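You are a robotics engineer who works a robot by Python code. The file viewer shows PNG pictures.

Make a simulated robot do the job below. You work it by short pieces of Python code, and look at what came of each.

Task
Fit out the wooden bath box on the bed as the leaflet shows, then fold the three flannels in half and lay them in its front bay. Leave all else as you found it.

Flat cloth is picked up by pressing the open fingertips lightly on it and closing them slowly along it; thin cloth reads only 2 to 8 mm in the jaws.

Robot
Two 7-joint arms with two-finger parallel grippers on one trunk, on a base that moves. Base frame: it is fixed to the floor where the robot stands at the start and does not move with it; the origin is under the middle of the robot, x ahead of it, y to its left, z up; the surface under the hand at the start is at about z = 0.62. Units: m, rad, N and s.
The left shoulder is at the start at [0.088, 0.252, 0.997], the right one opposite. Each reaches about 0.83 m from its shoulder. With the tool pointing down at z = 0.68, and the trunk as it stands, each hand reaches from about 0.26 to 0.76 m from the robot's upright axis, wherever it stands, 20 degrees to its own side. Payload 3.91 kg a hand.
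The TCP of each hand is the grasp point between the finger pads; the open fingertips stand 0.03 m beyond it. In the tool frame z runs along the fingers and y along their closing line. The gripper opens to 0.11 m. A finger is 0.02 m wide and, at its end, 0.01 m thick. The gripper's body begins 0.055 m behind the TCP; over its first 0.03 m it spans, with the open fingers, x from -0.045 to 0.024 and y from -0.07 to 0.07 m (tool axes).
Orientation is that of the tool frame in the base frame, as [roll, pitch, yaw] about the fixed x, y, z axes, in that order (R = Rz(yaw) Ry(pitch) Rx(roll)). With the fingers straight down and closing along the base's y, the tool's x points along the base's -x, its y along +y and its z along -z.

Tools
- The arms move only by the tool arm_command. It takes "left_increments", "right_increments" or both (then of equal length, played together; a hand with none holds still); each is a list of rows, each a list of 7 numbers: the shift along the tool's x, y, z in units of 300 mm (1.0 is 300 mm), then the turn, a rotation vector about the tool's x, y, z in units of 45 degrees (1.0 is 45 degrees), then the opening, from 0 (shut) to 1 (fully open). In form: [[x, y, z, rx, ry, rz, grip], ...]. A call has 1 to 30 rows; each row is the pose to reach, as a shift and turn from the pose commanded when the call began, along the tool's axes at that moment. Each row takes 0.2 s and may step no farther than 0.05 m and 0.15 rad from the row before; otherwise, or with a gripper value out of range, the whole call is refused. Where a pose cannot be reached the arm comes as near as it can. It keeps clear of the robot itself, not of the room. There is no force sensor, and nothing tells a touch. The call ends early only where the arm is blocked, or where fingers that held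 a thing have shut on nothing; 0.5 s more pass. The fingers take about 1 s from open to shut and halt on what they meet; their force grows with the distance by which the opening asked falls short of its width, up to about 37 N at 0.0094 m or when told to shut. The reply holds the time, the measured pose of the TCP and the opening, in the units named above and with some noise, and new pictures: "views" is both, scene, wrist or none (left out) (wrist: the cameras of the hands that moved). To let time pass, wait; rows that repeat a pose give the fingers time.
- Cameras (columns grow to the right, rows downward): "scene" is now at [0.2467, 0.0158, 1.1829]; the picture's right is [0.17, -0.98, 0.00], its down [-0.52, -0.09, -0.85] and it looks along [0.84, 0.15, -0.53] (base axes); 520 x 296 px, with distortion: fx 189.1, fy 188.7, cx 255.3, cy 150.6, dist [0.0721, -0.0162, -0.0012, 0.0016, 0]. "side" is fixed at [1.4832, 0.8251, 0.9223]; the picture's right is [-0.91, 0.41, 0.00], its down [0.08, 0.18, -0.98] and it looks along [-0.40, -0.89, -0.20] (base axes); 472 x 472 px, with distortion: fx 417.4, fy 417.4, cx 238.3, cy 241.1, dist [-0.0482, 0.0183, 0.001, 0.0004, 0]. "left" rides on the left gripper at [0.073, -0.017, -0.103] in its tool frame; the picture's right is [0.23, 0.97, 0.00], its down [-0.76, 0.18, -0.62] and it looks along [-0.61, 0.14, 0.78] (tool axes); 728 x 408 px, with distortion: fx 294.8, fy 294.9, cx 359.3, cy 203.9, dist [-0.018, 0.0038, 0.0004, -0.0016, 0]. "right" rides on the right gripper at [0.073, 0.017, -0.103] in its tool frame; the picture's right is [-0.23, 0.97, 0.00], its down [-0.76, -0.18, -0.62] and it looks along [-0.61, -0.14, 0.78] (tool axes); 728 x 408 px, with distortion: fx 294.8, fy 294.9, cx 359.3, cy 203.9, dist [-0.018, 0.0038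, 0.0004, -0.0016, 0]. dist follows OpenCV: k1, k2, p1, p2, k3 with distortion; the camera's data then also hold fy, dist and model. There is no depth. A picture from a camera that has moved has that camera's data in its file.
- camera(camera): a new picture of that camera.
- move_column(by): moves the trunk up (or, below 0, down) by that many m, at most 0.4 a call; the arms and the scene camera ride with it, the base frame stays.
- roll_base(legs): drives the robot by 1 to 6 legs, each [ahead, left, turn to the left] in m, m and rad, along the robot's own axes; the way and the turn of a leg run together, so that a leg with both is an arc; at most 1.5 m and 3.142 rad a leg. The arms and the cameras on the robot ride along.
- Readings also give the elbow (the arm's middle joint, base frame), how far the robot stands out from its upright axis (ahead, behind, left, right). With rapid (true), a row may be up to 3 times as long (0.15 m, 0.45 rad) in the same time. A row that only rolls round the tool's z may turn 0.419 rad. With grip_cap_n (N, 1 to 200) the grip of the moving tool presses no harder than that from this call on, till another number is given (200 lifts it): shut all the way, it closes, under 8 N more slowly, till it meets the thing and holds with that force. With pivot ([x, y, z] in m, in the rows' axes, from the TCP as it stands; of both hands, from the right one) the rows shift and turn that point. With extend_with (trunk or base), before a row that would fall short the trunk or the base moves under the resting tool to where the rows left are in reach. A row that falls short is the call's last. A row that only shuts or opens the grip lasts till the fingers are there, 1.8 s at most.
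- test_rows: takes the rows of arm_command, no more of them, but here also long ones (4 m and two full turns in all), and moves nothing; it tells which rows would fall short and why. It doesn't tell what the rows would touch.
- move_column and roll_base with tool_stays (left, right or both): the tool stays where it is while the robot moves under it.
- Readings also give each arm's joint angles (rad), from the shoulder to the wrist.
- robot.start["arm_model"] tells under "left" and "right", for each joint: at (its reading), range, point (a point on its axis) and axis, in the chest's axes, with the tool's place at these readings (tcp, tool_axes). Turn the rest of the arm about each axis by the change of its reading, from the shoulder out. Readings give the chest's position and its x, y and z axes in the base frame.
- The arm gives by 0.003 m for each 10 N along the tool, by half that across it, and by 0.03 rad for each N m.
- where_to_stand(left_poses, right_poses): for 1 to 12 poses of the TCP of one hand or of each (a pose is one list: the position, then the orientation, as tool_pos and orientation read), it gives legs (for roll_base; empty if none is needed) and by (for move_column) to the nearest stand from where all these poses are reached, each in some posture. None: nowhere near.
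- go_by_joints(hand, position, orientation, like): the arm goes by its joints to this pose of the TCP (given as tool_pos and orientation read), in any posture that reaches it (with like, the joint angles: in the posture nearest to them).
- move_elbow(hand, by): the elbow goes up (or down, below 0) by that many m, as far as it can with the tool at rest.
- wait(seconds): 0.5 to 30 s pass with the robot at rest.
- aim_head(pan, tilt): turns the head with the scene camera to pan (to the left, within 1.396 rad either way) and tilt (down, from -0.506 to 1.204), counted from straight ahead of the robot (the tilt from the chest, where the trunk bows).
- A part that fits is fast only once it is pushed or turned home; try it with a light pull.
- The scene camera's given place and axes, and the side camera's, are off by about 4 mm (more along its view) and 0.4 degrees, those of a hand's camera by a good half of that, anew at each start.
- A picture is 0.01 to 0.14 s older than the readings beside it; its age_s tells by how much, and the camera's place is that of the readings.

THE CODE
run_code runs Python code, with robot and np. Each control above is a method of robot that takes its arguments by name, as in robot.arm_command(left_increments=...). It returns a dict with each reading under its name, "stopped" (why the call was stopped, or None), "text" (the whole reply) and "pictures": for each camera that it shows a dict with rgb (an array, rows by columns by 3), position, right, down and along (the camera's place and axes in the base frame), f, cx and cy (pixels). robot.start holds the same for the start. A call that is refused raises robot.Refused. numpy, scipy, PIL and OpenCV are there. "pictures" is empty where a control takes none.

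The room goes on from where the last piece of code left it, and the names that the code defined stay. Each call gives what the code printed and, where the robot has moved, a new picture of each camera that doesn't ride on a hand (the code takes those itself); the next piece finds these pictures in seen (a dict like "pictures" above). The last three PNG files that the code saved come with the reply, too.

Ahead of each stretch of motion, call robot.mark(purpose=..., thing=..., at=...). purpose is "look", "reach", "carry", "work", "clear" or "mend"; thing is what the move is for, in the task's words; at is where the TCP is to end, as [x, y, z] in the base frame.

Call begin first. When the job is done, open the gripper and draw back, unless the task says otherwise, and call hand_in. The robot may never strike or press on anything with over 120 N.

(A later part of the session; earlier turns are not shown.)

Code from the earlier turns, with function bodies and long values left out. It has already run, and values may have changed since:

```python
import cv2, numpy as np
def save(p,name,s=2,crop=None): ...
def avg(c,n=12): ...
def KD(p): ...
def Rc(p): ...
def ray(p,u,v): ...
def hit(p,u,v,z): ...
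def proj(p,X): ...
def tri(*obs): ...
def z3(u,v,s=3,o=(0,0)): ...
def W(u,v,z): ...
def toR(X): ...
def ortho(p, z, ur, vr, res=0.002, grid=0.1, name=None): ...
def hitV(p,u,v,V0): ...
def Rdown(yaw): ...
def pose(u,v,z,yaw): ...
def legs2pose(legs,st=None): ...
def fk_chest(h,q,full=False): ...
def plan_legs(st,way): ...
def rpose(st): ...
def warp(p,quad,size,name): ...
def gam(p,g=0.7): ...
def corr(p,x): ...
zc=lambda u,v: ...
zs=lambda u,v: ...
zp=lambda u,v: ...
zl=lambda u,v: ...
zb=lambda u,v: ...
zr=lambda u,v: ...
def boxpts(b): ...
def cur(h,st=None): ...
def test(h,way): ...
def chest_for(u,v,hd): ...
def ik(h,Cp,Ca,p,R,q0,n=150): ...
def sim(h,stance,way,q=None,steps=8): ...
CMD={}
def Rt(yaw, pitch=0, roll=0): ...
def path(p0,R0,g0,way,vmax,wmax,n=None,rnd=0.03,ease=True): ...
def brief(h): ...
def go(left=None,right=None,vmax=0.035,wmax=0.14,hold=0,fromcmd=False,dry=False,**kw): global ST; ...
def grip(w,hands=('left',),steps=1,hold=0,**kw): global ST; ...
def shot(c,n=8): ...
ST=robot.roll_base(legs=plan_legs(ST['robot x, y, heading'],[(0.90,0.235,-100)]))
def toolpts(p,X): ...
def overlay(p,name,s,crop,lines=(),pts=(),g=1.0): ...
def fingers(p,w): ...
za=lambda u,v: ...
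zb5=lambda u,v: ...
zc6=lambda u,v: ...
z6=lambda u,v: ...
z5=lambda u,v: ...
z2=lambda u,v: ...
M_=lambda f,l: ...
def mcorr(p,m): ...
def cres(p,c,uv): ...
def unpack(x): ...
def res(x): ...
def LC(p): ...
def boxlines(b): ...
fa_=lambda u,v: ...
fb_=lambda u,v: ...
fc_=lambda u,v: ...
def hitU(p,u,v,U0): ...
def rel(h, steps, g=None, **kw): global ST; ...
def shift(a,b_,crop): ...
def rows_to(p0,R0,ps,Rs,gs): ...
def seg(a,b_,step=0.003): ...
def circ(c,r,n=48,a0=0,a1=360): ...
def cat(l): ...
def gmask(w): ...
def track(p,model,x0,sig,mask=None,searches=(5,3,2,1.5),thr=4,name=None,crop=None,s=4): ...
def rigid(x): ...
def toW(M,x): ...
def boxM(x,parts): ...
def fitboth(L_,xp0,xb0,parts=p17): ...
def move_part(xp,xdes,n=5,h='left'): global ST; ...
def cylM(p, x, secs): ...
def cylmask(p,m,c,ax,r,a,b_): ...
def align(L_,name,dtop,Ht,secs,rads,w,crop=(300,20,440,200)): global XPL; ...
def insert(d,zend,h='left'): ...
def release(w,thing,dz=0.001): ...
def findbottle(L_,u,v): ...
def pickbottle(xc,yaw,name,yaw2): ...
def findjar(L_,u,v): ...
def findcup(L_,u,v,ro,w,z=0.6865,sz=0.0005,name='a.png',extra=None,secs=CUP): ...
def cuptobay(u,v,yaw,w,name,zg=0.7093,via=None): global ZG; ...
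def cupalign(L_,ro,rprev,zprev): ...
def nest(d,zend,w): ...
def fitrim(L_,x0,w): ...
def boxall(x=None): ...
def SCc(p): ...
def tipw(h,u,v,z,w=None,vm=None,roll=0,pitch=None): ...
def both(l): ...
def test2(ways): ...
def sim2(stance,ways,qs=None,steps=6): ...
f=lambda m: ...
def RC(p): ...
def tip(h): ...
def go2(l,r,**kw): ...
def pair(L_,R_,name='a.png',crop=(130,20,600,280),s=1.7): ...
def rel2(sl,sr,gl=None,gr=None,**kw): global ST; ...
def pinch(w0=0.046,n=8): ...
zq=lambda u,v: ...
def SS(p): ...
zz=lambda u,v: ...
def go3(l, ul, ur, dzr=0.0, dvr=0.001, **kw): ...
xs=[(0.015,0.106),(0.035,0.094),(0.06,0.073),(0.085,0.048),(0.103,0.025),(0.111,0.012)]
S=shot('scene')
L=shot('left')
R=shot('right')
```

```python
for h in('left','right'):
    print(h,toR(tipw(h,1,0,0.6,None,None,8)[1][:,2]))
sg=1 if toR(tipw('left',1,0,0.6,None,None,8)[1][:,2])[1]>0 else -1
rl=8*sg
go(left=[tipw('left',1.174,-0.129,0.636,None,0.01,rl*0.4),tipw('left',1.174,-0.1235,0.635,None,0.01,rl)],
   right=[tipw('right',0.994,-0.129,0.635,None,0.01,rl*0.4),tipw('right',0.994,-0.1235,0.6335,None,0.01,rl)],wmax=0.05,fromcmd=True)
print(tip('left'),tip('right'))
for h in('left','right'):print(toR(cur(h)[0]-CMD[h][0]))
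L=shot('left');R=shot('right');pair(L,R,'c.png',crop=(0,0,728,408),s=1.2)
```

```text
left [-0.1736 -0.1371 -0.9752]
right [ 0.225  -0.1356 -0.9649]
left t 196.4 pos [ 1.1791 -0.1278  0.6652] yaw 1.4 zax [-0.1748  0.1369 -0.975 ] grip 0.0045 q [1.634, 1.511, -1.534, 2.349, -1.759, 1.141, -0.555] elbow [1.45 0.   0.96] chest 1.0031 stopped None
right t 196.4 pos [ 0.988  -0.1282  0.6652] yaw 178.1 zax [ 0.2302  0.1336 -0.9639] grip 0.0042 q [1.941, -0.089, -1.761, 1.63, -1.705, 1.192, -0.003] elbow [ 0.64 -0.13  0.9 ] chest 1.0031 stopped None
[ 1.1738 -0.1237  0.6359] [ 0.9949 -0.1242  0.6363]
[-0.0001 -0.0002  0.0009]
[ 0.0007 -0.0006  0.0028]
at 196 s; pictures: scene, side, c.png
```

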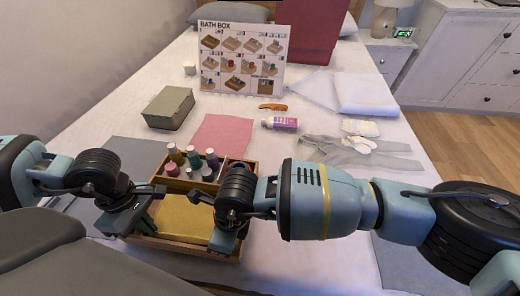

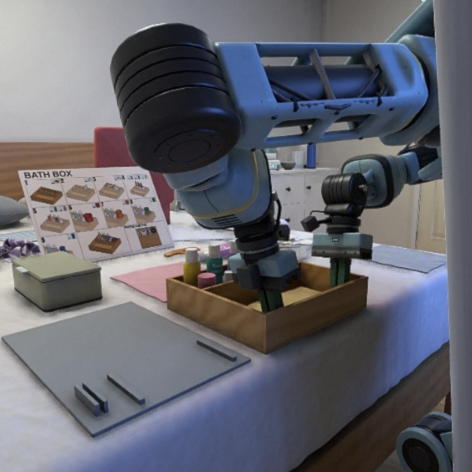

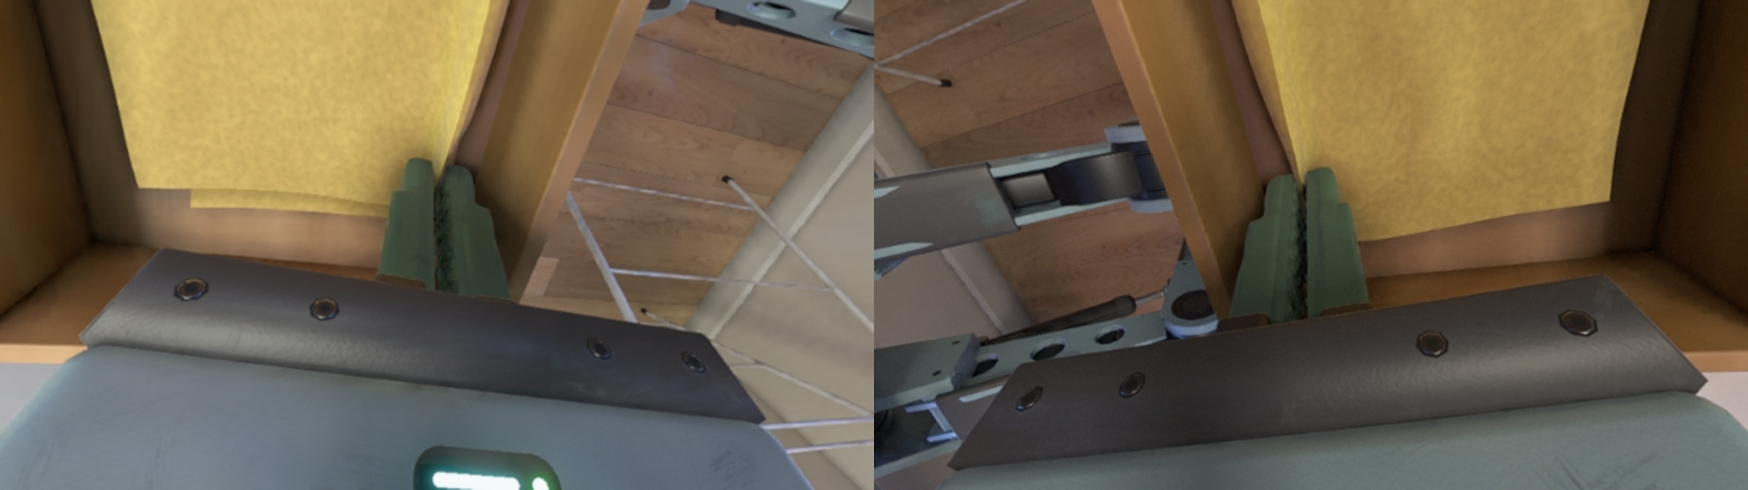

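```python
for n,(u,v),z in (('upper L',(140,187),0.631),('lower L',(191,207),0.628),('floor corner L',(93,244),0.626)):
    print(n,toR(hit(LC(L),*z3(u,v,1.2),z)))
for n,(u,v),z in (('upper R',(1609-874,200),0.631),('floor corner R',(1656-874,250),0.626)):
    print(n,toR(hit(RC(R),*z3(u,v,1.2),z)))
robot.mark(purpose='clear',thing='yellow flannel',at=list(W(1.18,-0.14,0.76)))
ll=[(-0.1245,0.637,0.014,0.004,rl),(-0.128,0.648,0.020,0.008,rl),(-0.134,0.68,0.028,0.02,rl*0.7),(-0.145,0.735,0.04,0.03,0)]
go(left=[tipw('left',1.174,*a) for a in ll],right=[tipw('right',0.994,*a) for a in ll],fromcmd=True)
L=shot('left');R=shot('right');pair(L,R,'c.png',crop=(0,0,728,408),s=1.2)
S=shot('scene');save(S,'a.png',4,crop=(90,110,300,280))
```

```text
upper L [ 1.1952 -0.2347  0.631 ]
lower L [ 1.2026 -0.219   0.628 ]
floor corner L [ 1.2263 -0.258   0.626 ]
upper R [ 0.9718 -0.2353  0.631 ]
floor corner R [ 0.9453 -0.2567  0.626 ]
left t 198.2 pos [ 1.1797 -0.1444  0.7644] yaw 0.1 zax [-0.1721  0.0053 -0.9851] grip 0.0404 q [1.775, 1.628, -1.321, 2.487, -1.604, 1.297, -0.539] elbow [1.46 0.03 0.99] chest 1.0031 stopped None
right t 198.2 pos [ 0.9875 -0.1455  0.7659] yaw 179.8 zax [ 0.228  -0.0013 -0.9737] grip 0.0402 q [2.126, -0.077, -1.627, 1.751, -1.677, 1.306, 0.089] elbow [ 0.64 -0.14  0.96] chest 1.0031 stopped None
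at 198 s; pictures: scene, side, c.png, a.png
```

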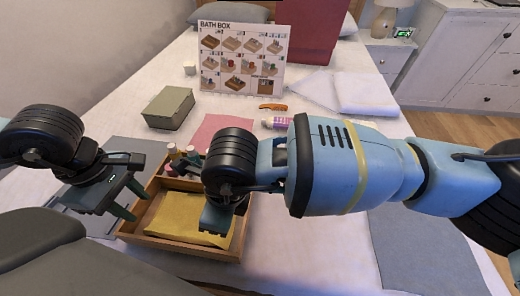

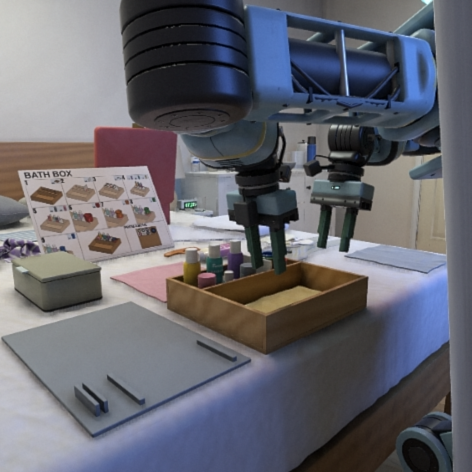

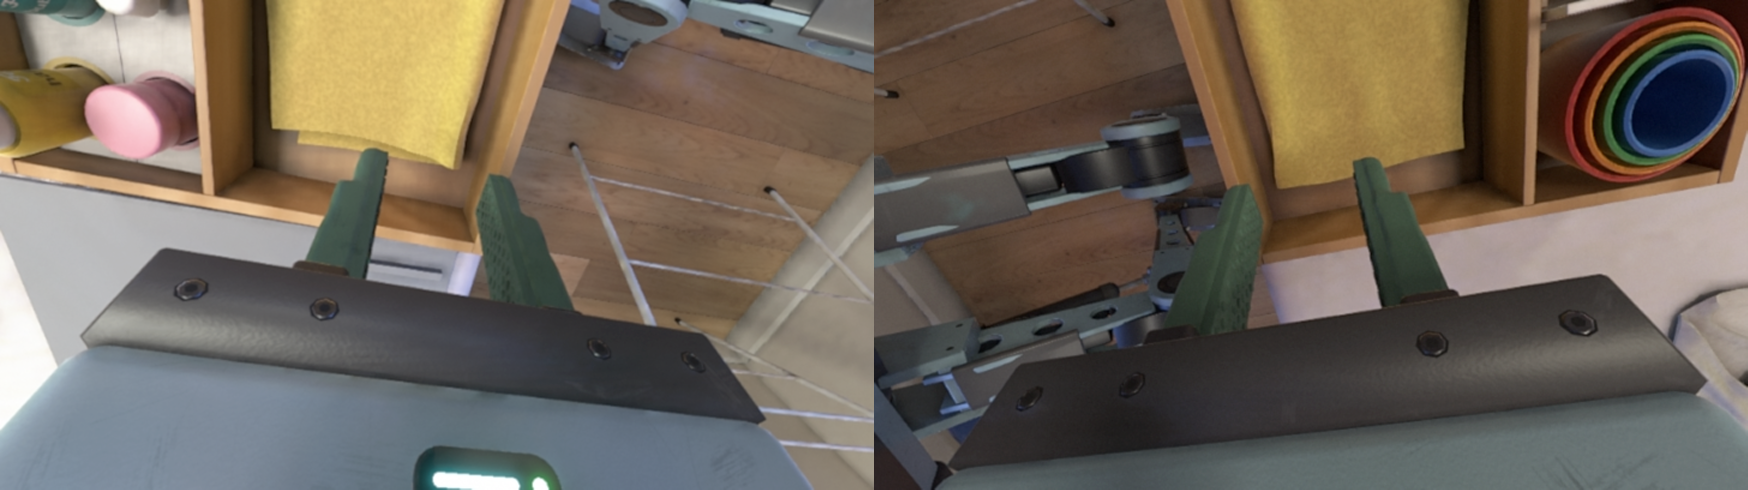

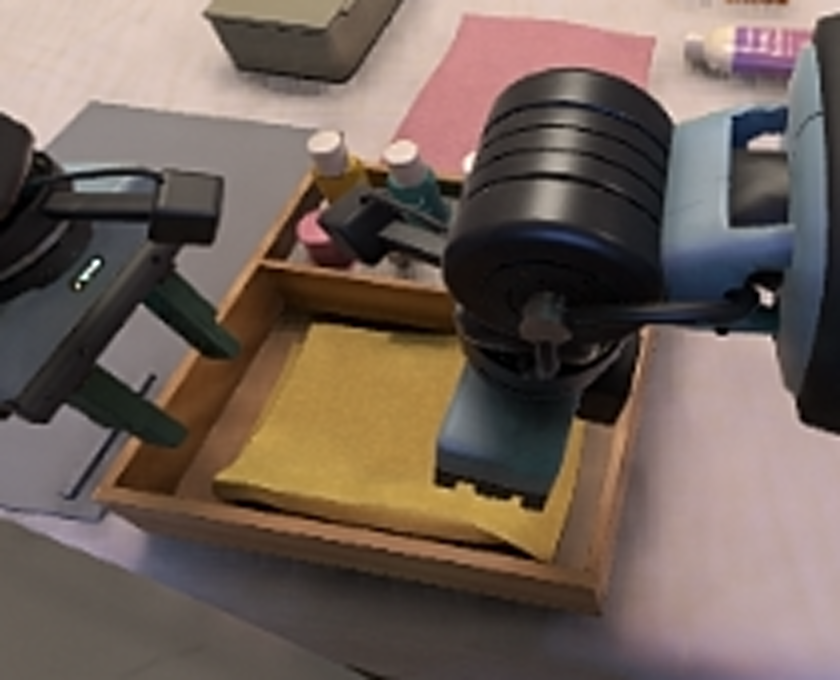

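```python
for n,(u,v),z in (('upper L',(272,128),0.632),('lower L',(299,143),0.628),('fold L',(457,168),0.640),('floor corner L',(254,167),0.626)):
    print(n,toR(hit(LC(L),*z3(u,v,1.2),z)))
for n,(u,v),z in (('upper R',(1464-874,148),0.632),('fold R',(1279-874,187),0.64),('floor corner R',(1484-874,179),0.626)):
    print(n,toR(hit(RC(R),*z3(u,v,1.2),z)))
print('fold L tri',toR(tri([(LC(L),*z3(457,168,1.2)),(SCc(S),*z3(216,488,4,(90,110)))])[0]) if False else '')
ortho(SCc(S),0.6225,(0.3,1.3),(-0.7,0.0),res=0.001,grid=0.1,name='b.png')
save(gam(L,0.8),'a.png',4,crop=(180,0,440,190))
```

```text
upper L [ 1.193  -0.2443  0.632 ]
lower L [ 1.2003 -0.2276  0.628 ]
fold L [ 1.191  -0.1188  0.64  ]
floor corner L [ 1.2246 -0.258   0.626 ]
upper R [ 0.9713 -0.2436  0.632 ]
fold R [ 0.9739 -0.1174  0.64  ]
floor corner R [ 0.945  -0.2582  0.626 ]
fold L tri 
at 198 s; pictures: b.png, a.png
```

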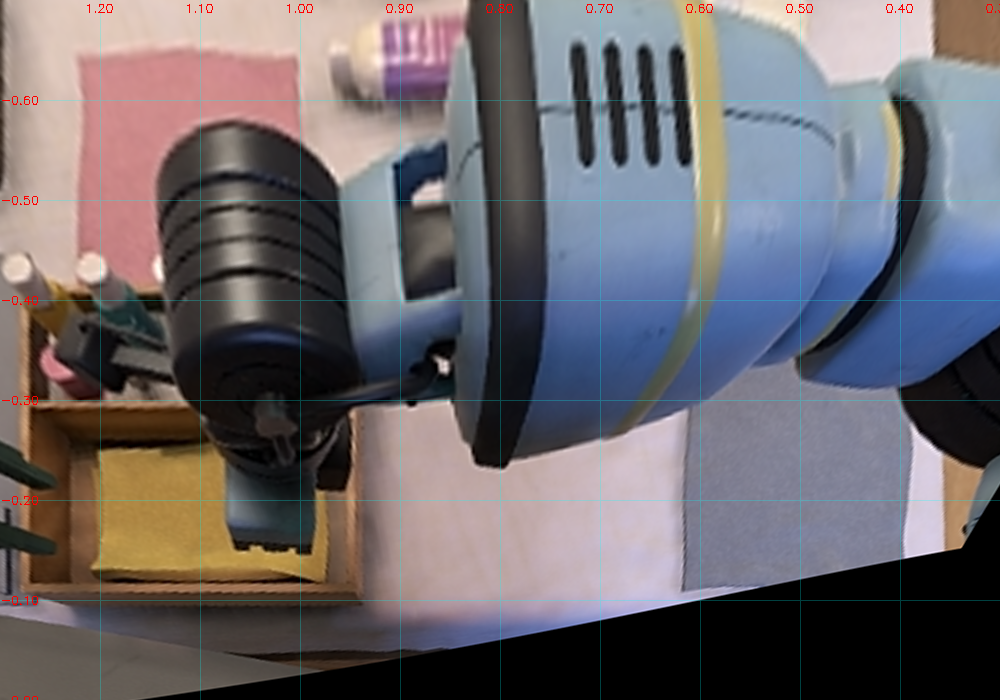

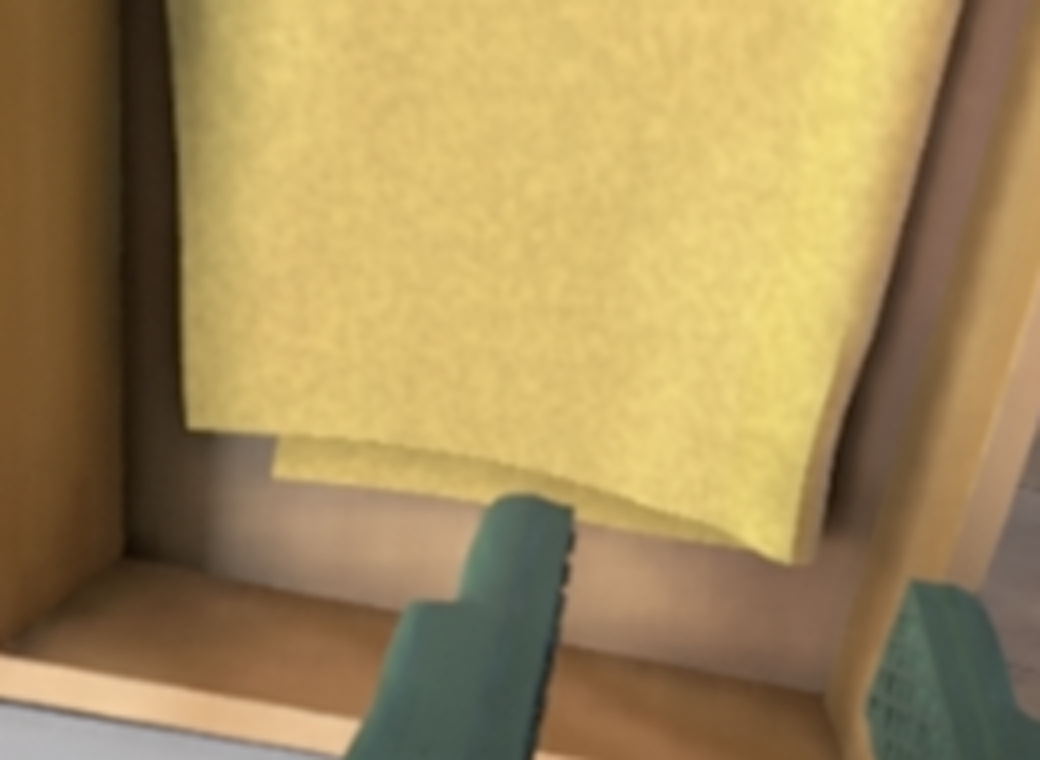

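```python
def seq(c_list):
    return both(c_list)
way=[(0.9,0.091,-0.2,0.76),(0.505,0.091,-0.237,0.67),(0.505,0.091,-0.237,0.62),(0.505,0.091,-0.237,0.81),(0.8,0.091,-0.23,0.82),(1.084,0.091,-0.22,0.82),(1.084,0.091,-0.243,0.75),(1.084,0.091,-0.13,0.645)]
for stc in ((0.79,0.24,-90),(0.78,0.24,-92),(0.70,0.24,-90)):
    print(stc); sim2(stc,both(way))
```

```text
(0.79, 0.24, -90)
left [ 0.9962 -0.2     0.7895] err 0.0000 [ 1.9   0.96 -1.28  2.16 -1.61  1.54 -0.4 ] elbow [ 1.3  -0.05  0.94]
left [ 0.6012 -0.237   0.6995] err 0.0000 [ 1.87 -0.26 -1.49  1.11 -1.89  1.41 -0.22] elbow [ 0.93 -0.14  0.89]
left [ 0.6012 -0.237   0.6495] err 0.0001 [ 1.79 -0.28 -1.54  1.03 -1.93  1.33 -0.26] elbow [ 0.92 -0.13  0.87]
left [ 0.6012 -0.237   0.8395] err 0.0000 [ 2.09 -0.27 -1.31  1.17 -1.75  1.62 -0.16] elbow [ 0.93 -0.16  0.97]
left [ 0.8962 -0.23    0.8495] err 0.0000 [ 1.97  0.59 -1.16  1.98 -1.6   1.73 -0.23] elbow [ 1.21 -0.13  0.94]
left [ 1.1802 -0.22    0.8495] err 0.0000 [ 1.83  1.31 -1.01  1.93 -1.44  1.7  -0.95] elbow [1.36 0.04 0.97]
left [ 1.1802 -0.243   0.7795] err 0.0000 [ 1.73  1.25 -1.08  1.85 -1.55  1.55 -1.01] elbow [1.35 0.03 0.95]
left [ 1.1802 -0.13    0.6745] err 0.0000 [ 1.44  1.51 -1.24  2.15 -1.7   1.14 -0.94] elbow [1.37 0.11 0.97]
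right [ 0.8023 -0.2     0.7892] err 0.0000 [ 2.16  0.35 -1.59  1.91 -1.61  1.33 -0.01] elbow [ 0.45 -0.17  0.98]
right [ 0.4073 -0.237   0.6992] err 0.0001 [ 2.01  1.26 -1.67  1.82 -1.49  1.2  -1.06] elbow [0.23 0.03 0.97]
right [ 0.4073 -0.237   0.6492] err 0.0001 [ 1.92  1.22 -1.71  1.75 -1.53  1.09 -1.09] elbow [0.24 0.02 0.95]
right [ 0.4073 -0.237   0.8392] err 0.0000 [ 2.24  1.3  -1.53  1.87 -1.34  1.53 -1.  ] elbow [0.23 0.04 1.  ]
right [ 0.7023 -0.23    0.8492] err 0.0000 [ 2.28  0.63 -1.54  1.97 -1.43  1.4  -0.23] elbow [ 0.37 -0.13  1.02]
right [ 0.9863 -0.22    0.8492] err 0.0000 [ 2.29 -0.22 -1.55  1.26 -1.46  1.37 -0.09] elbow [ 0.64 -0.16  1.02]
right [ 0.9863 -0.243   0.7792] err 0.0000 [ 2.18 -0.24 -1.64  1.16 -1.52  1.28 -0.18] elbow [ 0.65 -0.16  0.98]
right [ 0.9863 -0.13    0.6742] err 0.0000 [ 2.04 -0.24 -1.84  1.48 -1.75  1.11  0.21] elbow [ 0.65 -0.16  0.94]
(0.78, 0.24, -92)
left [ 0.9962 -0.2     0.7895] err 0.0000 [ 1.89  1.05 -1.27  2.19 -1.6   1.53 -0.42] elbow [ 1.3  -0.05  0.94]
left [ 0.6012 -0.237   0.6995] err 0.0000 [ 1.87 -0.17 -1.48  1.21 -1.9   1.42 -0.17] elbow [ 0.93 -0.16  0.89]
left [ 0.6012 -0.237   0.6495] err 0.0001 [ 1.79 -0.19 -1.53  1.14 -1.94  1.34 -0.21] elbow [ 0.93 -0.15  0.87]
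left [ 0.6012 -0.237   0.8395] err 0.0000 [ 2.08 -0.18 -1.31  1.27 -1.75  1.63 -0.12] elbow [ 0.93 -0.17  0.96]
left [ 0.8962 -0.23    0.8495] err 0.0000 [ 1.96  0.68 -1.15  2.02 -1.58  1.72 -0.23] elbow [ 1.21 -0.13  0.94]
left [ 1.1802 -0.22    0.8495] err 0.0000 [ 1.82  1.39 -1.01  1.94 -1.42  1.67 -0.99] elbow [1.35 0.05 0.98]
left [ 1.1802 -0.243   0.7795] err 0.0000 [ 1.71  1.34 -1.09  1.86 -1.52  1.52 -1.04] elbow [1.34 0.04 0.96]
left [ 1.1802 -0.13    0.6745] err 0.0000 [ 1.44  1.59 -1.27  2.15 -1.67  1.08 -0.99] elbow [1.36 0.11 0.98]
right [ 0.8023 -0.2     0.7892] err 0.0000 [ 2.16  0.27 -1.59  1.85 -1.61  1.33 -0.02] elbow [ 0.45 -0.16  0.98]
right [ 0.4073 -0.237   0.6992] err 0.0001 [ 2.01  1.19 -1.66  1.8  -1.5   1.21 -1.04] elbow [0.22 0.03 0.96]
right [ 0.4073 -0.237   0.6492] err 0.0001 [ 1.92  1.15 -1.7   1.74 -1.54  1.1  -1.06] elbow [0.23 0.02 0.95]
right [ 0.4073 -0.237   0.8392] err 0.0000 [ 2.24  1.23 -1.53  1.85 -1.35  1.52 -0.97] elbow [0.22 0.03 1.  ]
right [ 0.7023 -0.23    0.8492] err 0.0000 [ 2.28  0.55 -1.55  1.92 -1.43  1.39 -0.24] elbow [ 0.37 -0.13  1.02]
right [ 0.9863 -0.22    0.8492] err 0.0001 [ 2.29 -0.31 -1.55  1.16 -1.45  1.37 -0.14] elbow [ 0.64 -0.15  1.02]
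right [ 0.9863 -0.243   0.7792] err 0.0000 [ 2.17 -0.33 -1.64  1.05 -1.51  1.28 -0.23] elbow [ 0.65 -0.15  0.98]
right [ 0.9863 -0.13    0.6742] err 0.0000 [ 2.04 -0.31 -1.84  1.4  -1.72  1.1   0.16] elbow [ 0.64 -0.14  0.94]
(0.7, 0.24, -90)
left [ 0.9962 -0.2     0.7895] err 0.0000 [ 1.88  1.2  -1.26  2.13 -1.55  1.51 -0.66] elbow [1.25 0.01 0.96]
left [ 0.6012 -0.237   0.6995] err 0.0001 [ 1.85  0.03 -1.47  1.47 -1.9   1.45 -0.16] elbow [ 0.93 -0.16  0.88]
left [ 0.6012 -0.237   0.6495] err 0.0001 [ 1.78  0.02 -1.52  1.4  -1.95  1.37 -0.2 ] elbow [ 0.93 -0.15  0.86]
left [ 0.6012 -0.237   0.8395] err 0.0000 [ 2.05  0.01 -1.3   1.52 -1.71  1.65 -0.1 ] elbow [ 0.93 -0.18  0.95]
left [ 0.8962 -0.23    0.8495] err 0.0000 [ 1.95  0.85 -1.13  2.04 -1.53  1.71 -0.41] elbow [ 1.18 -0.08  0.95]
left [ 1.1802 -0.22    0.8495] err 0.0000 [ 1.84  1.41 -1.04  1.74 -1.43  1.7  -1.23] elbow [1.28 0.08 0.98]
left [ 1.1802 -0.243   0.7795] err 0.0000 [ 1.74  1.35 -1.11  1.66 -1.5   1.55 -1.29] elbow [1.27 0.06 0.96]
left [ 1.1802 -0.13    0.6745] err 0.0000 [ 1.48  1.62 -1.3   1.96 -1.53  1.09 -1.28] elbow [1.29 0.14 0.99]
right [ 0.8023 -0.2     0.7892] err 0.0000 [ 2.16  0.08 -1.58  1.68 -1.62  1.33  0.03] elbow [ 0.45 -0.18  0.98]
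right [ 0.4073 -0.237   0.6992] err 0.0001 [ 2.02  1.11 -1.68  1.93 -1.58  1.18 -0.78] elbow [ 0.16 -0.02  0.96]
right [ 0.4073 -0.237   0.6492] err 0.0001 [ 1.93  1.07 -1.72  1.86 -1.64  1.08 -0.8 ] elbow [ 0.17 -0.02  0.94]
right [ 0.4073 -0.237   0.8392] err 0.0000 [ 2.26  1.15 -1.55  1.98 -1.37  1.46 -0.74] elbow [ 0.16 -0.01  1.  ]
right [ 0.7023 -0.23    0.8492] err 0.0000 [ 2.29  0.36 -1.56  1.82 -1.45  1.37 -0.12] elbow [ 0.36 -0.17  1.02]
right [ 0.9863 -0.22    0.8492] err 0.1043 [ 2.31 -0.4  -1.57  0.78 -1.41  1.38 -0.25] elbow [ 0.61 -0.14  1.03]
right [ 0.9863 -0.243   0.7792] err 0.1301 [ 2.12 -0.4  -1.57  0.66 -1.56  1.33 -0.34] elbow [ 0.61 -0.14  0.97]
right [ 0.9863 -0.13    0.6742] err 0.0724 [ 1.76 -0.4  -1.57  1.05 -2.    1.34 -0.01] elbow [ 0.61 -0.11  0.87]
at 198 s; pictures: none, as the robot has not moved
```

```python
robot.mark(purpose='reach',thing='grey flannel',at=list(W(0.601,-0.237,0.65)))
legs=plan_legs(ST['robot x, y, heading'],[(0.79,0.238,-91)]);print(legs)
ST=robot.roll_base(legs=legs);print(rpose(ST),ST['stopped']);brief('left');brief('right')
S=shot('scene');save(S,'a.png',2.5)
ortho(SCc(S),0.6225,(0.3,1.3),(-0.7,0.0),res=0.001,grid=0.1,name='b.png')
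```

```text
[[0.006488600498175563, -0.11170938481503936, 0.15375038068516012]]
(0.788, 0.24, -91.4) None
left t 200.2 pos [ 1.121  -0.094   0.7639] yaw 8.8 zax [-0.1731 -0.0201 -0.9847] grip 0.0404 q [1.775, 1.627, -1.323, 2.485, -1.604, 1.297, -0.539] elbow [1.37 0.12 0.99] chest 1.0031 stopped None
right t 200.2 pos [ 0.9309 -0.1236  0.7657] yaw -171.5 zax [ 0.2263  0.0346 -0.9734] grip 0.0402 q [2.124, -0.077, -1.627, 1.751, -1.676, 1.306, 0.089] elbow [ 0.58 -0.17  0.96] chest 1.0031 stopped None
at 200 s; pictures: scene, side, a.png, b.png
```

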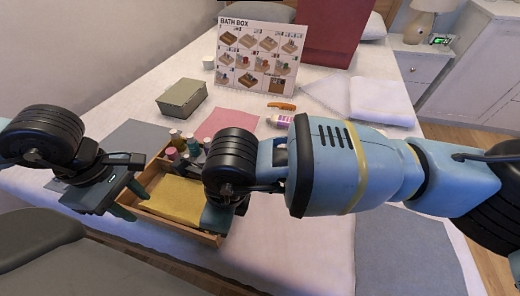

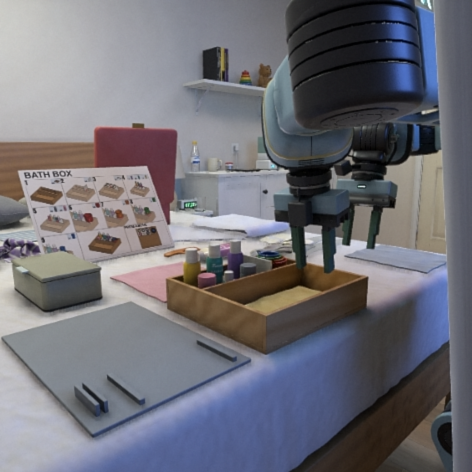

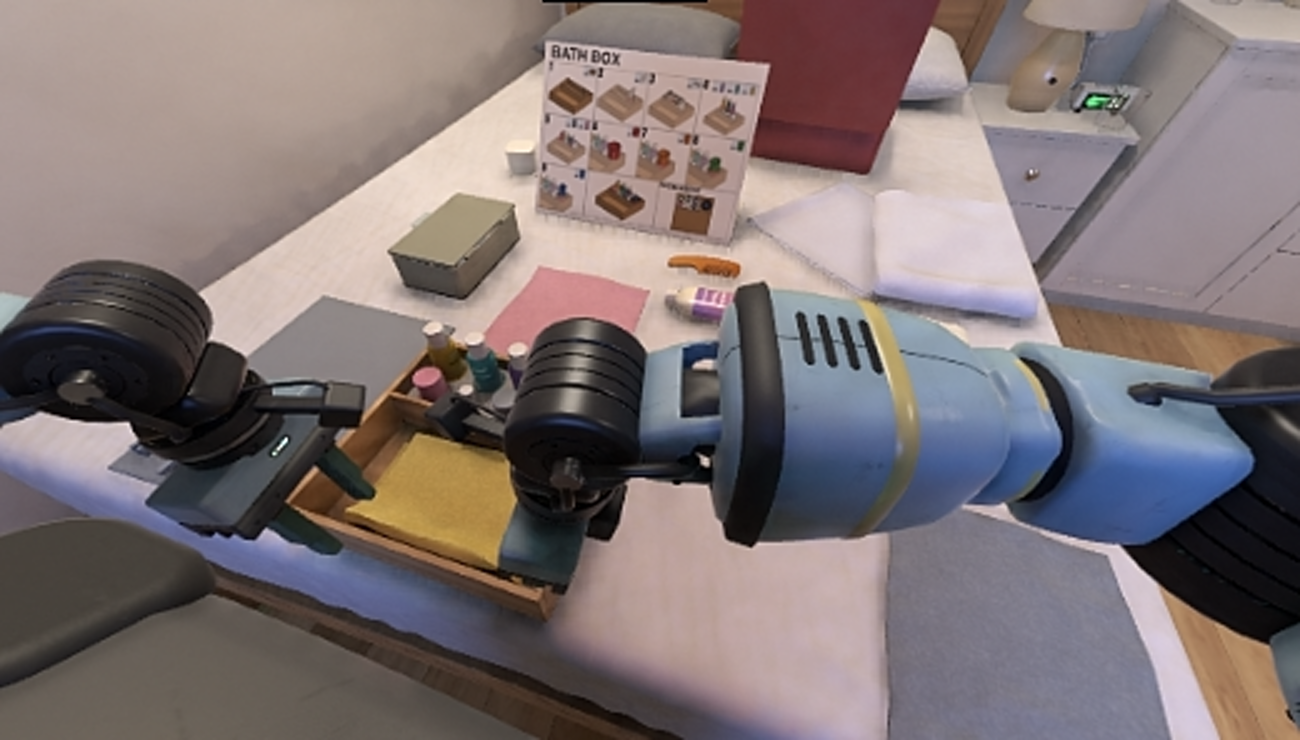

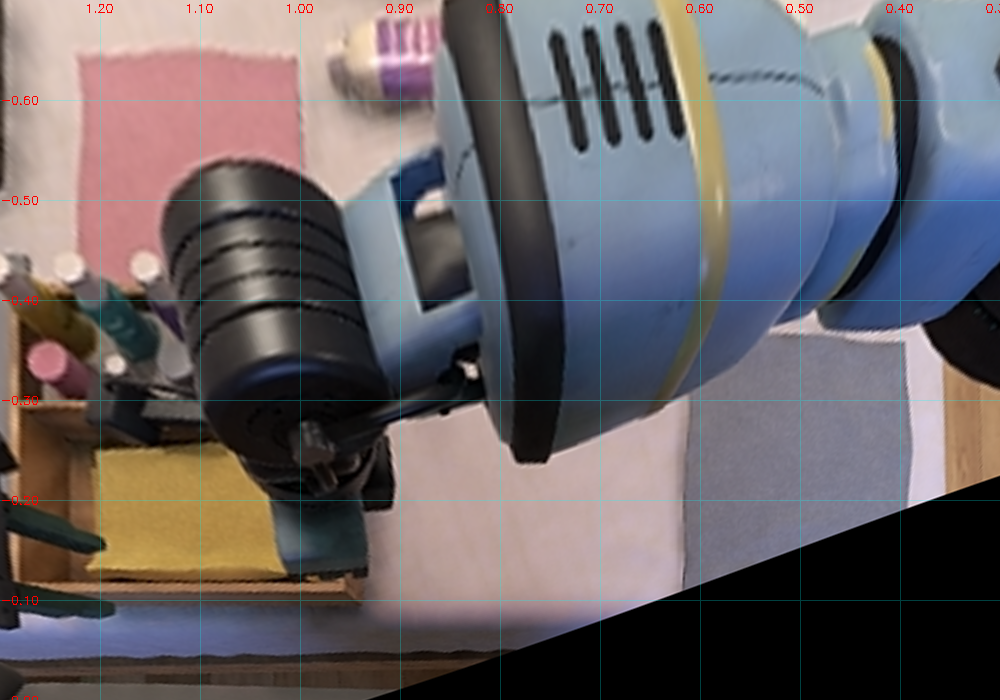

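```python
go2([(0.88,-0.16,0.738,0.046),(0.66,-0.225,0.705),(0.596,-0.237,0.668,None,0.025)],[(0.697,-0.175,0.738,0.046),(0.477,-0.225,0.705),(0.413,-0.237,0.668,None,0.025)],vmax=0.04)
print(tip('left'),tip('right'))
L=shot('left');R=shot('right');save(gam(L,0.85),'a.png',2);save(gam(R,0.85),'b.png',2)
```

```text
left t 203.8 pos [ 0.6009 -0.2363  0.6968] yaw 0.0 zax [-0.1721 -0.0037 -0.9851] grip 0.0464 q [1.874, -0.215, -1.491, 1.175, -1.899, 1.412, -0.173] elbow [ 0.93 -0.16  0.89] chest 1.0032 stopped None
right t 203.8 pos [ 0.4054 -0.2363  0.697 ] yaw 179.9 zax [ 0.226   0.0014 -0.9741] grip 0.0462 q [2.018, 1.23, -1.672, 1.803, -1.491, 1.201, -1.066] elbow [0.23 0.03 0.96] chest 1.0032 stopped None
[ 0.5957 -0.2364  0.6672] [ 0.4122 -0.2362  0.6678]
at 204 s; pictures: scene, side, a.png, b.png
```

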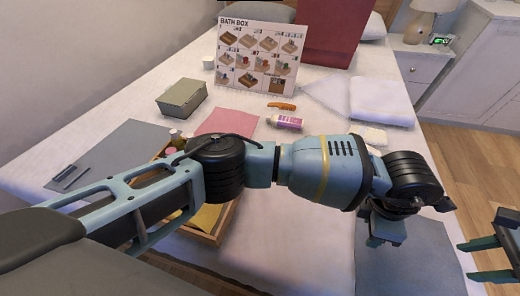

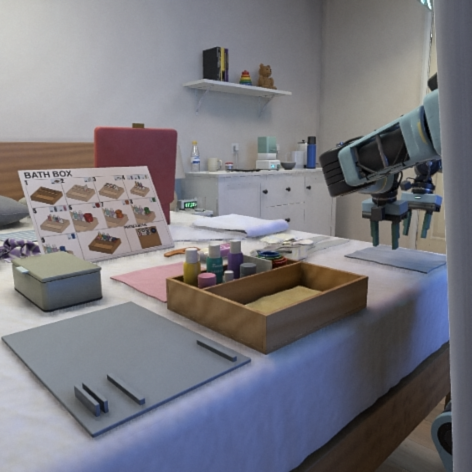

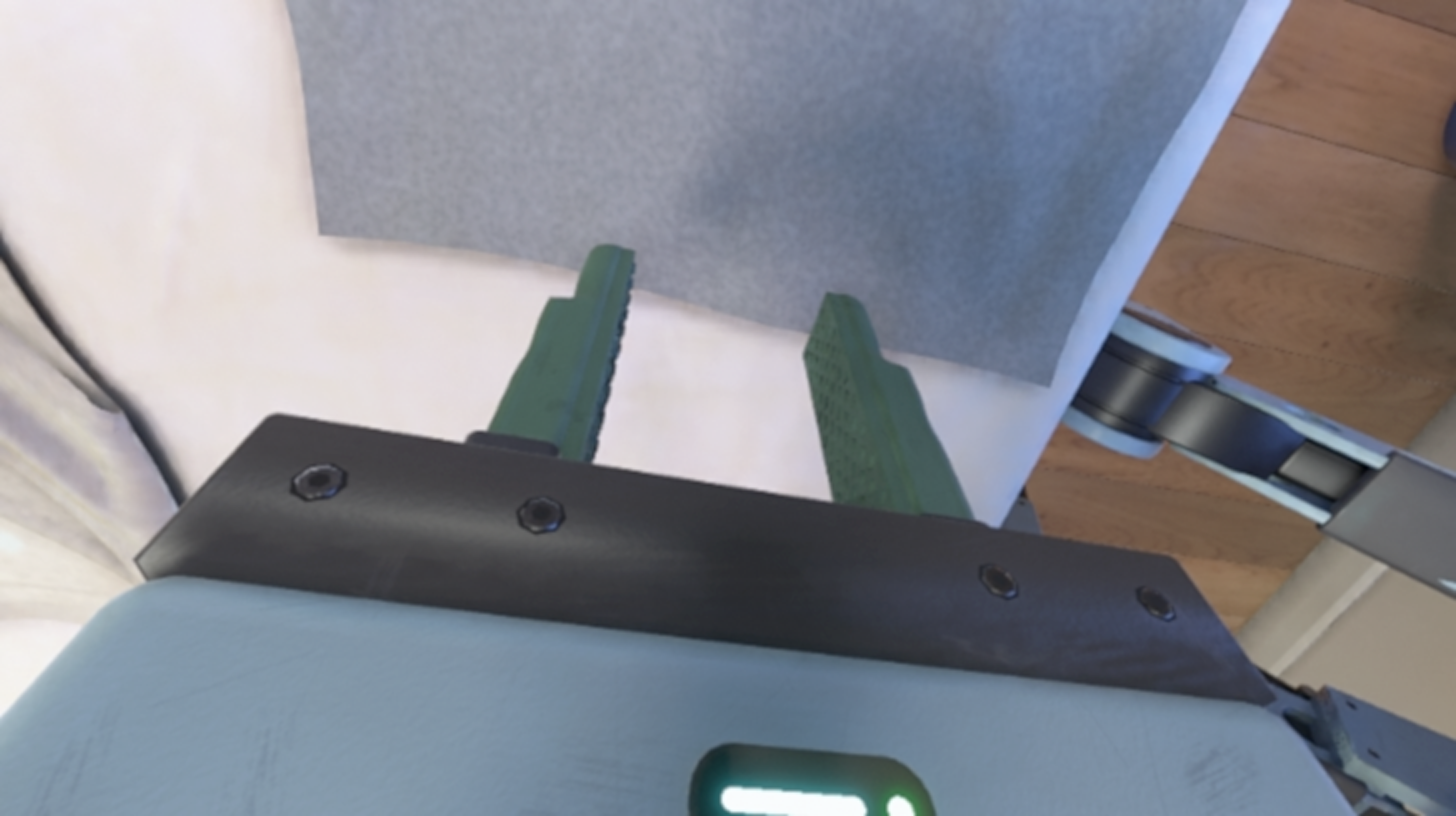

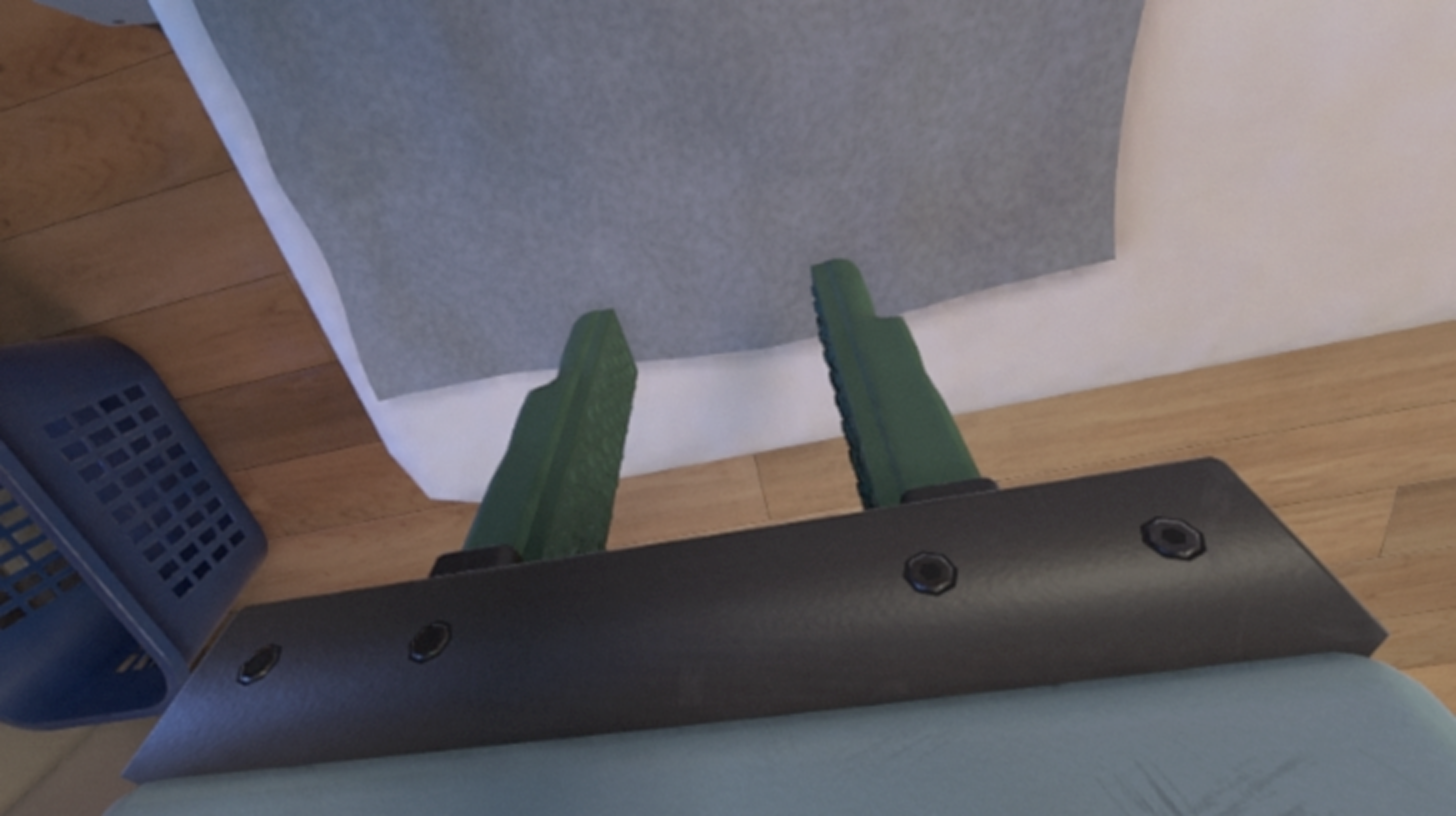

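```python
a=toR(hit(LC(L),*z2(319,235),0.6225));b=toR(hit(LC(L),*z2(1049,387),0.6225));m=toR(hit(LC(L),*z2(700,306),0.6225))
print('L',a,b,(a+b)/2,np.linalg.norm(a-b),m)
a=toR(hit(RC(R),*z2(1114,259),0.6225));b=toR(hit(RC(R),*z2(379,400),0.6225));m=toR(hit(RC(R),*z2(730,352),0.6225))
print('R',a,b,(a+b)/2,np.linalg.norm(a-b),m)
# fingertips as seen, for the jaws' middle
for h,p,pts in(('left',LC(L),((634,252),(826,293))),('right',RC(R),((812,266),(613,310)))):
    print(h,[toR(hit(p,*z2(*q),tip(h)[2]+0.002)) for q in pts])
```

```text
L [ 0.6142 -0.3575  0.6225] [ 0.6148 -0.1065  0.6225] [ 0.6145 -0.232   0.6225] 0.2509670349697825 [ 0.6119 -0.2383  0.6225]
R [ 0.3933 -0.3525  0.6225] [ 0.3969 -0.1059  0.6225] [ 0.3951 -0.2292  0.6225] 0.24665467695540508 [ 0.3883 -0.2325  0.6225]
left [array([ 0.5866, -0.2601,  0.6692]), array([ 0.5864, -0.2121,  0.6692])]
right [array([ 0.4215, -0.261 ,  0.6698]), array([ 0.4214, -0.2128,  0.6698])]
at 204 s; pictures: none, as the robot has not moved
```

```python
go2([(0.593,-0.238,0.636,None,0.02),(0.593,-0.238,0.6225,None,0.006)],[(0.410,-0.235,0.636,None,0.02),(0.410,-0.235,0.6205,None,0.006)])
for h in('left','right'):print(h,tip(h),'lag',toR(cur(h)[0]-CMD[h][0]))
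L=shot('left');R=shot('right');pair(L,R,'c.png')
```

```text
left t 205.3 pos [ 0.5985 -0.2384  0.6541] yaw 0.0 zax [-0.1751  0.0015 -0.9846] grip 0.0464 q [1.812, -0.239, -1.532, 1.08, -1.927, 1.337, -0.227] elbow [ 0.92 -0.15  0.87] chest 1.0033 stopped None
right t 205.3 pos [ 0.4041 -0.2354  0.6512] yaw 179.9 zax [ 0.2251  0.0014 -0.9743] grip 0.0462 q [1.927, 1.194, -1.693, 1.745, -1.529, 1.105, -1.093] elbow [0.23 0.02 0.95] chest 1.0033 stopped None
left [ 0.5932 -0.2384  0.6246] lag [ 0.0003 -0.0004  0.0021]
right [ 0.4108 -0.2354  0.622 ] lag [ 0.0008 -0.0004  0.0015]
at 205 s; pictures: scene, side, c.png
```

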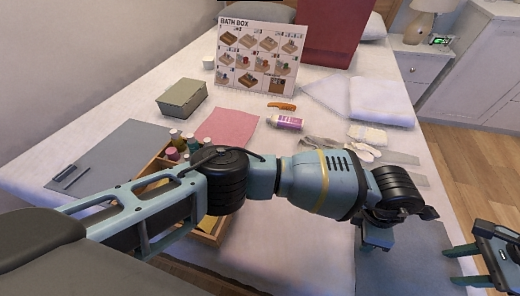

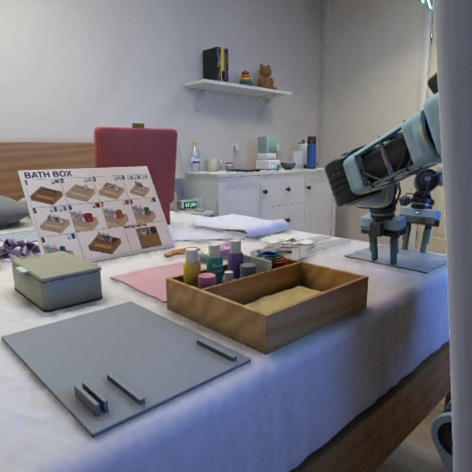

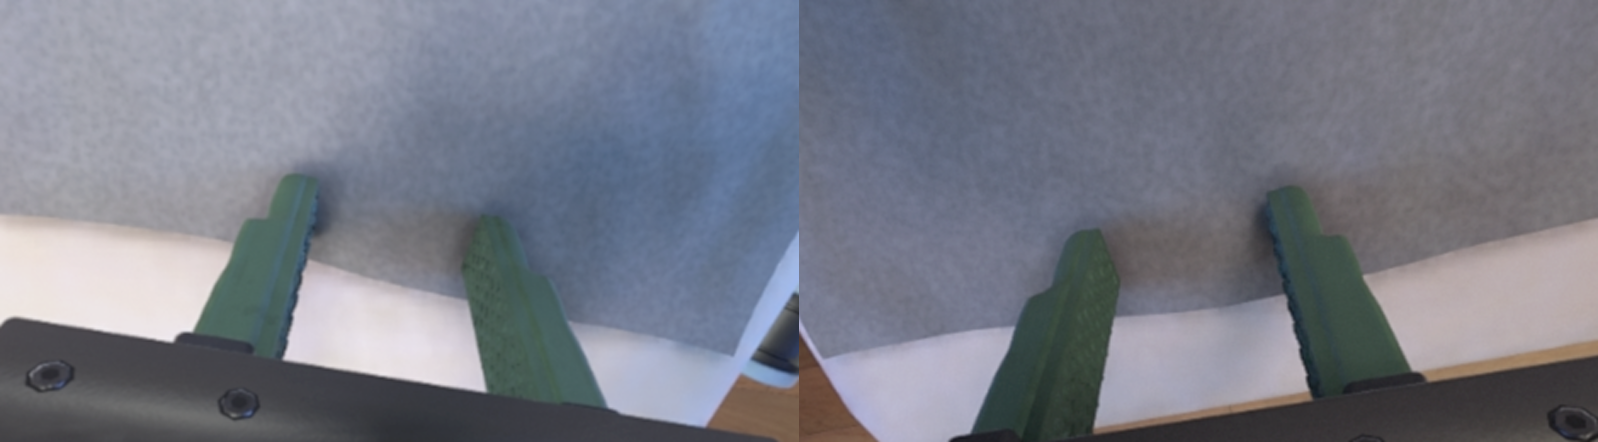

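```python
robot.mark(purpose='work',thing='grey flannel',at=list(W(0.598,-0.238,0.654)))
pinch()
L=shot('left');R=shot('right');pair(L,R,'c.png',crop=(60,0,668,280),s=1.4)
```

```text
left tip [ 0.5914 -0.2375  0.626 ] lag [-0.0014  0.0003  0.0035] w 0.0049
right tip [ 0.4109 -0.235   0.622 ] lag [0.001  0.0001 0.0015] w 0.0071
t 209.4 None
at 209 s; pictures: scene, side, c.png
```

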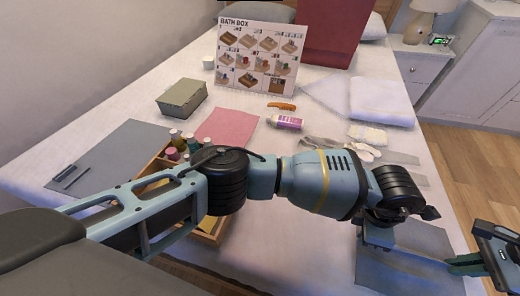

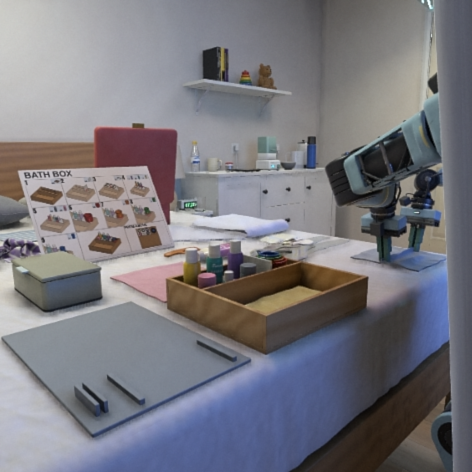

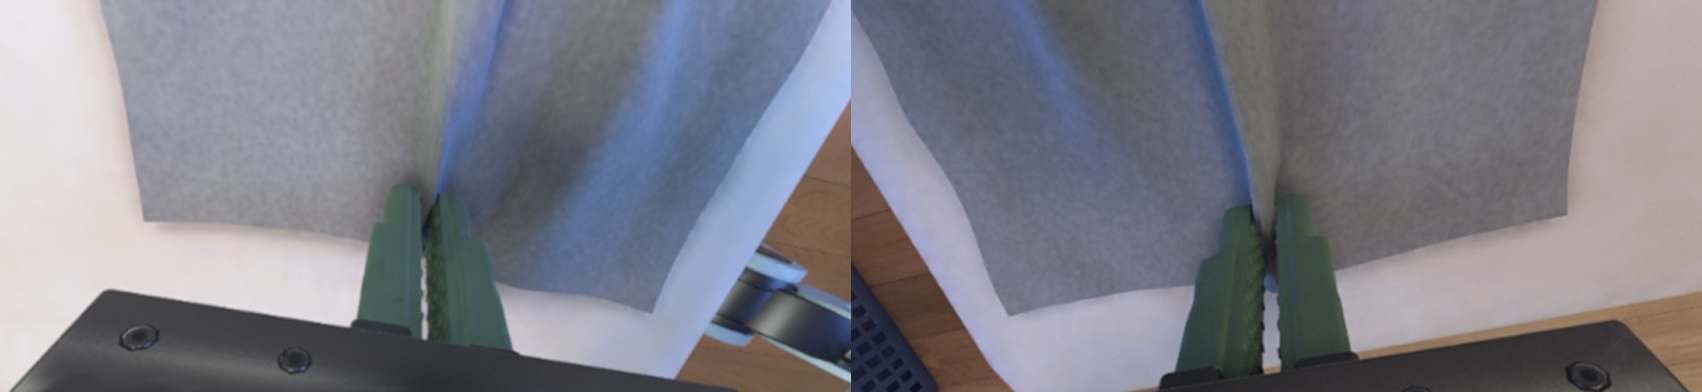

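```python
o=(60,0)
print('L',toR(hit(LC(L),*z3(144,221,1.4,o),0.6225)),toR(hit(LC(L),*z3(653,314,1.4,o),0.6225)))
print('R',toR(hit(RC(R),*z3(1567-851,214,1.4,o),0.6225)),toR(hit(RC(R),*z3(1009-851,316,1.4,o),0.6225)))
pair(L,R,'c.png',crop=(290,60,440,230),s=5)
```

```text
L [ 0.615  -0.3352  0.6225] [ 0.6161 -0.1275  0.6225]
R [ 0.3947 -0.3336  0.6225] [ 0.3969 -0.1245  0.6225]
at 209 s; pictures: c.png
```

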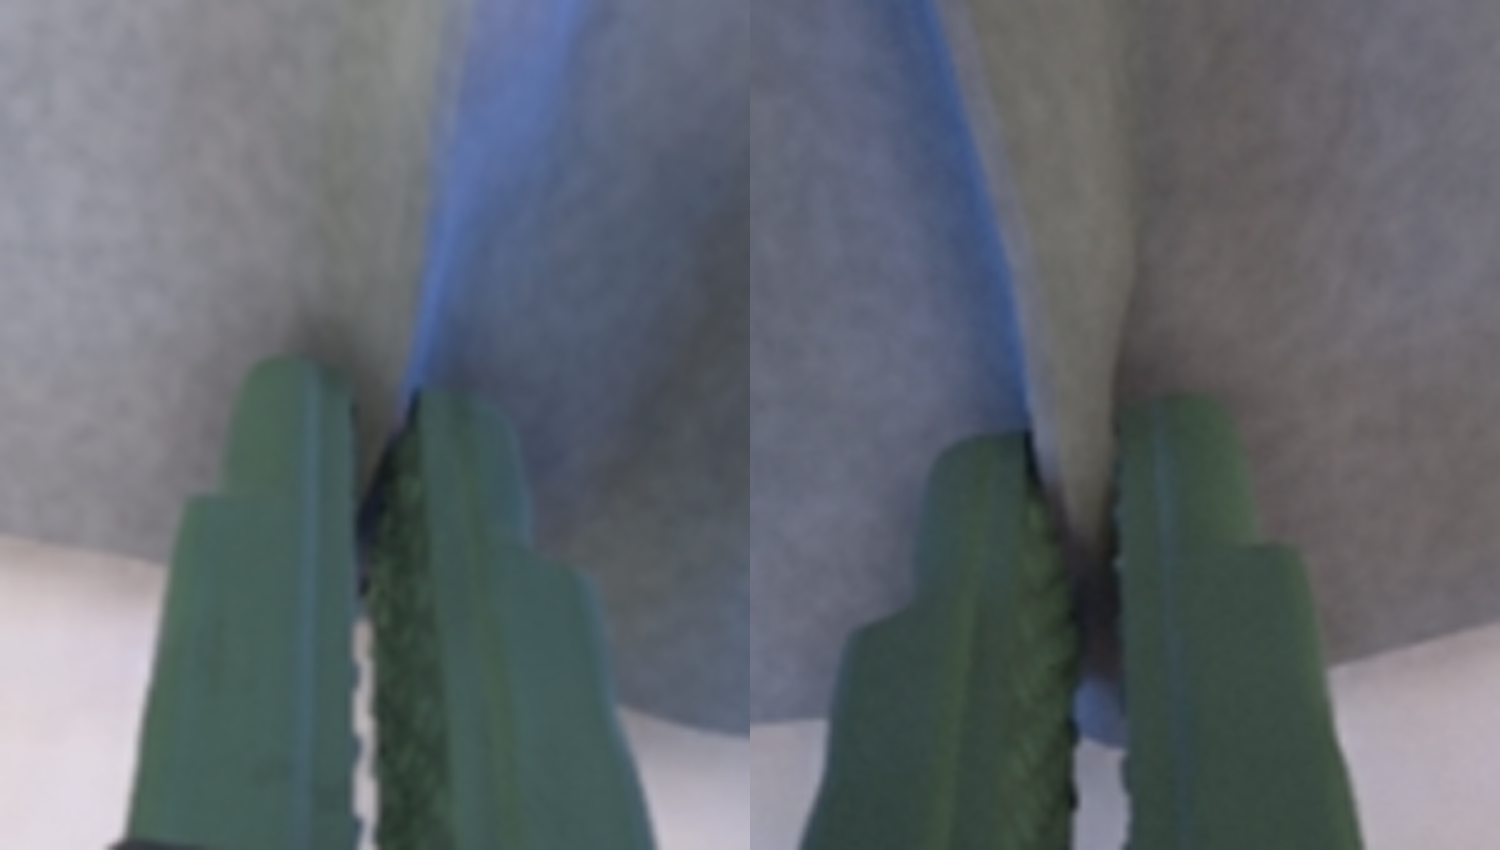

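```python
robot.mark(purpose='work',thing='grey flannel',at=list(W(0.598,-0.237,0.82)))
go2([(0.592,-0.238,0.645,None,0.01),(0.592,-0.238,0.74,None,0.022),(0.595,-0.237,0.79,None,0.025)],[(0.411,-0.235,0.643,None,0.01),(0.411,-0.236,0.738,None,0.022),(0.414,-0.237,0.788,None,0.025)],fromcmd=True)
print(tip('left'),tip('right'))
L=shot('left');R=shot('right');pair(L,R,'c.png',crop=(60,0,668,280),s=1.4)
D=shot('side');save(D,'a.png',6,crop=(320,150,460,290))
```

```text
left t 211.9 pos [ 0.6008 -0.238   0.8196] yaw -0.2 zax [-0.177   0.0092 -0.9842] grip 0.0046 q [2.065, -0.22, -1.346, 1.223, -1.756, 1.588, -0.138] elbow [ 0.93 -0.17  0.95] chest 1.0033 stopped None
right t 211.9 pos [ 0.4085 -0.2366  0.8179] yaw 179.9 zax [ 0.2251 -0.0008 -0.9743] grip 0.0075 q [2.194, 1.265, -1.525, 1.868, -1.374, 1.482, -0.998] elbow [0.22 0.04 0.99] chest 1.0033 stopped None
[ 0.5955 -0.2377  0.7901] [ 0.4152 -0.2366  0.7887]
at 213 s; pictures: scene, side, c.png, a.png
```

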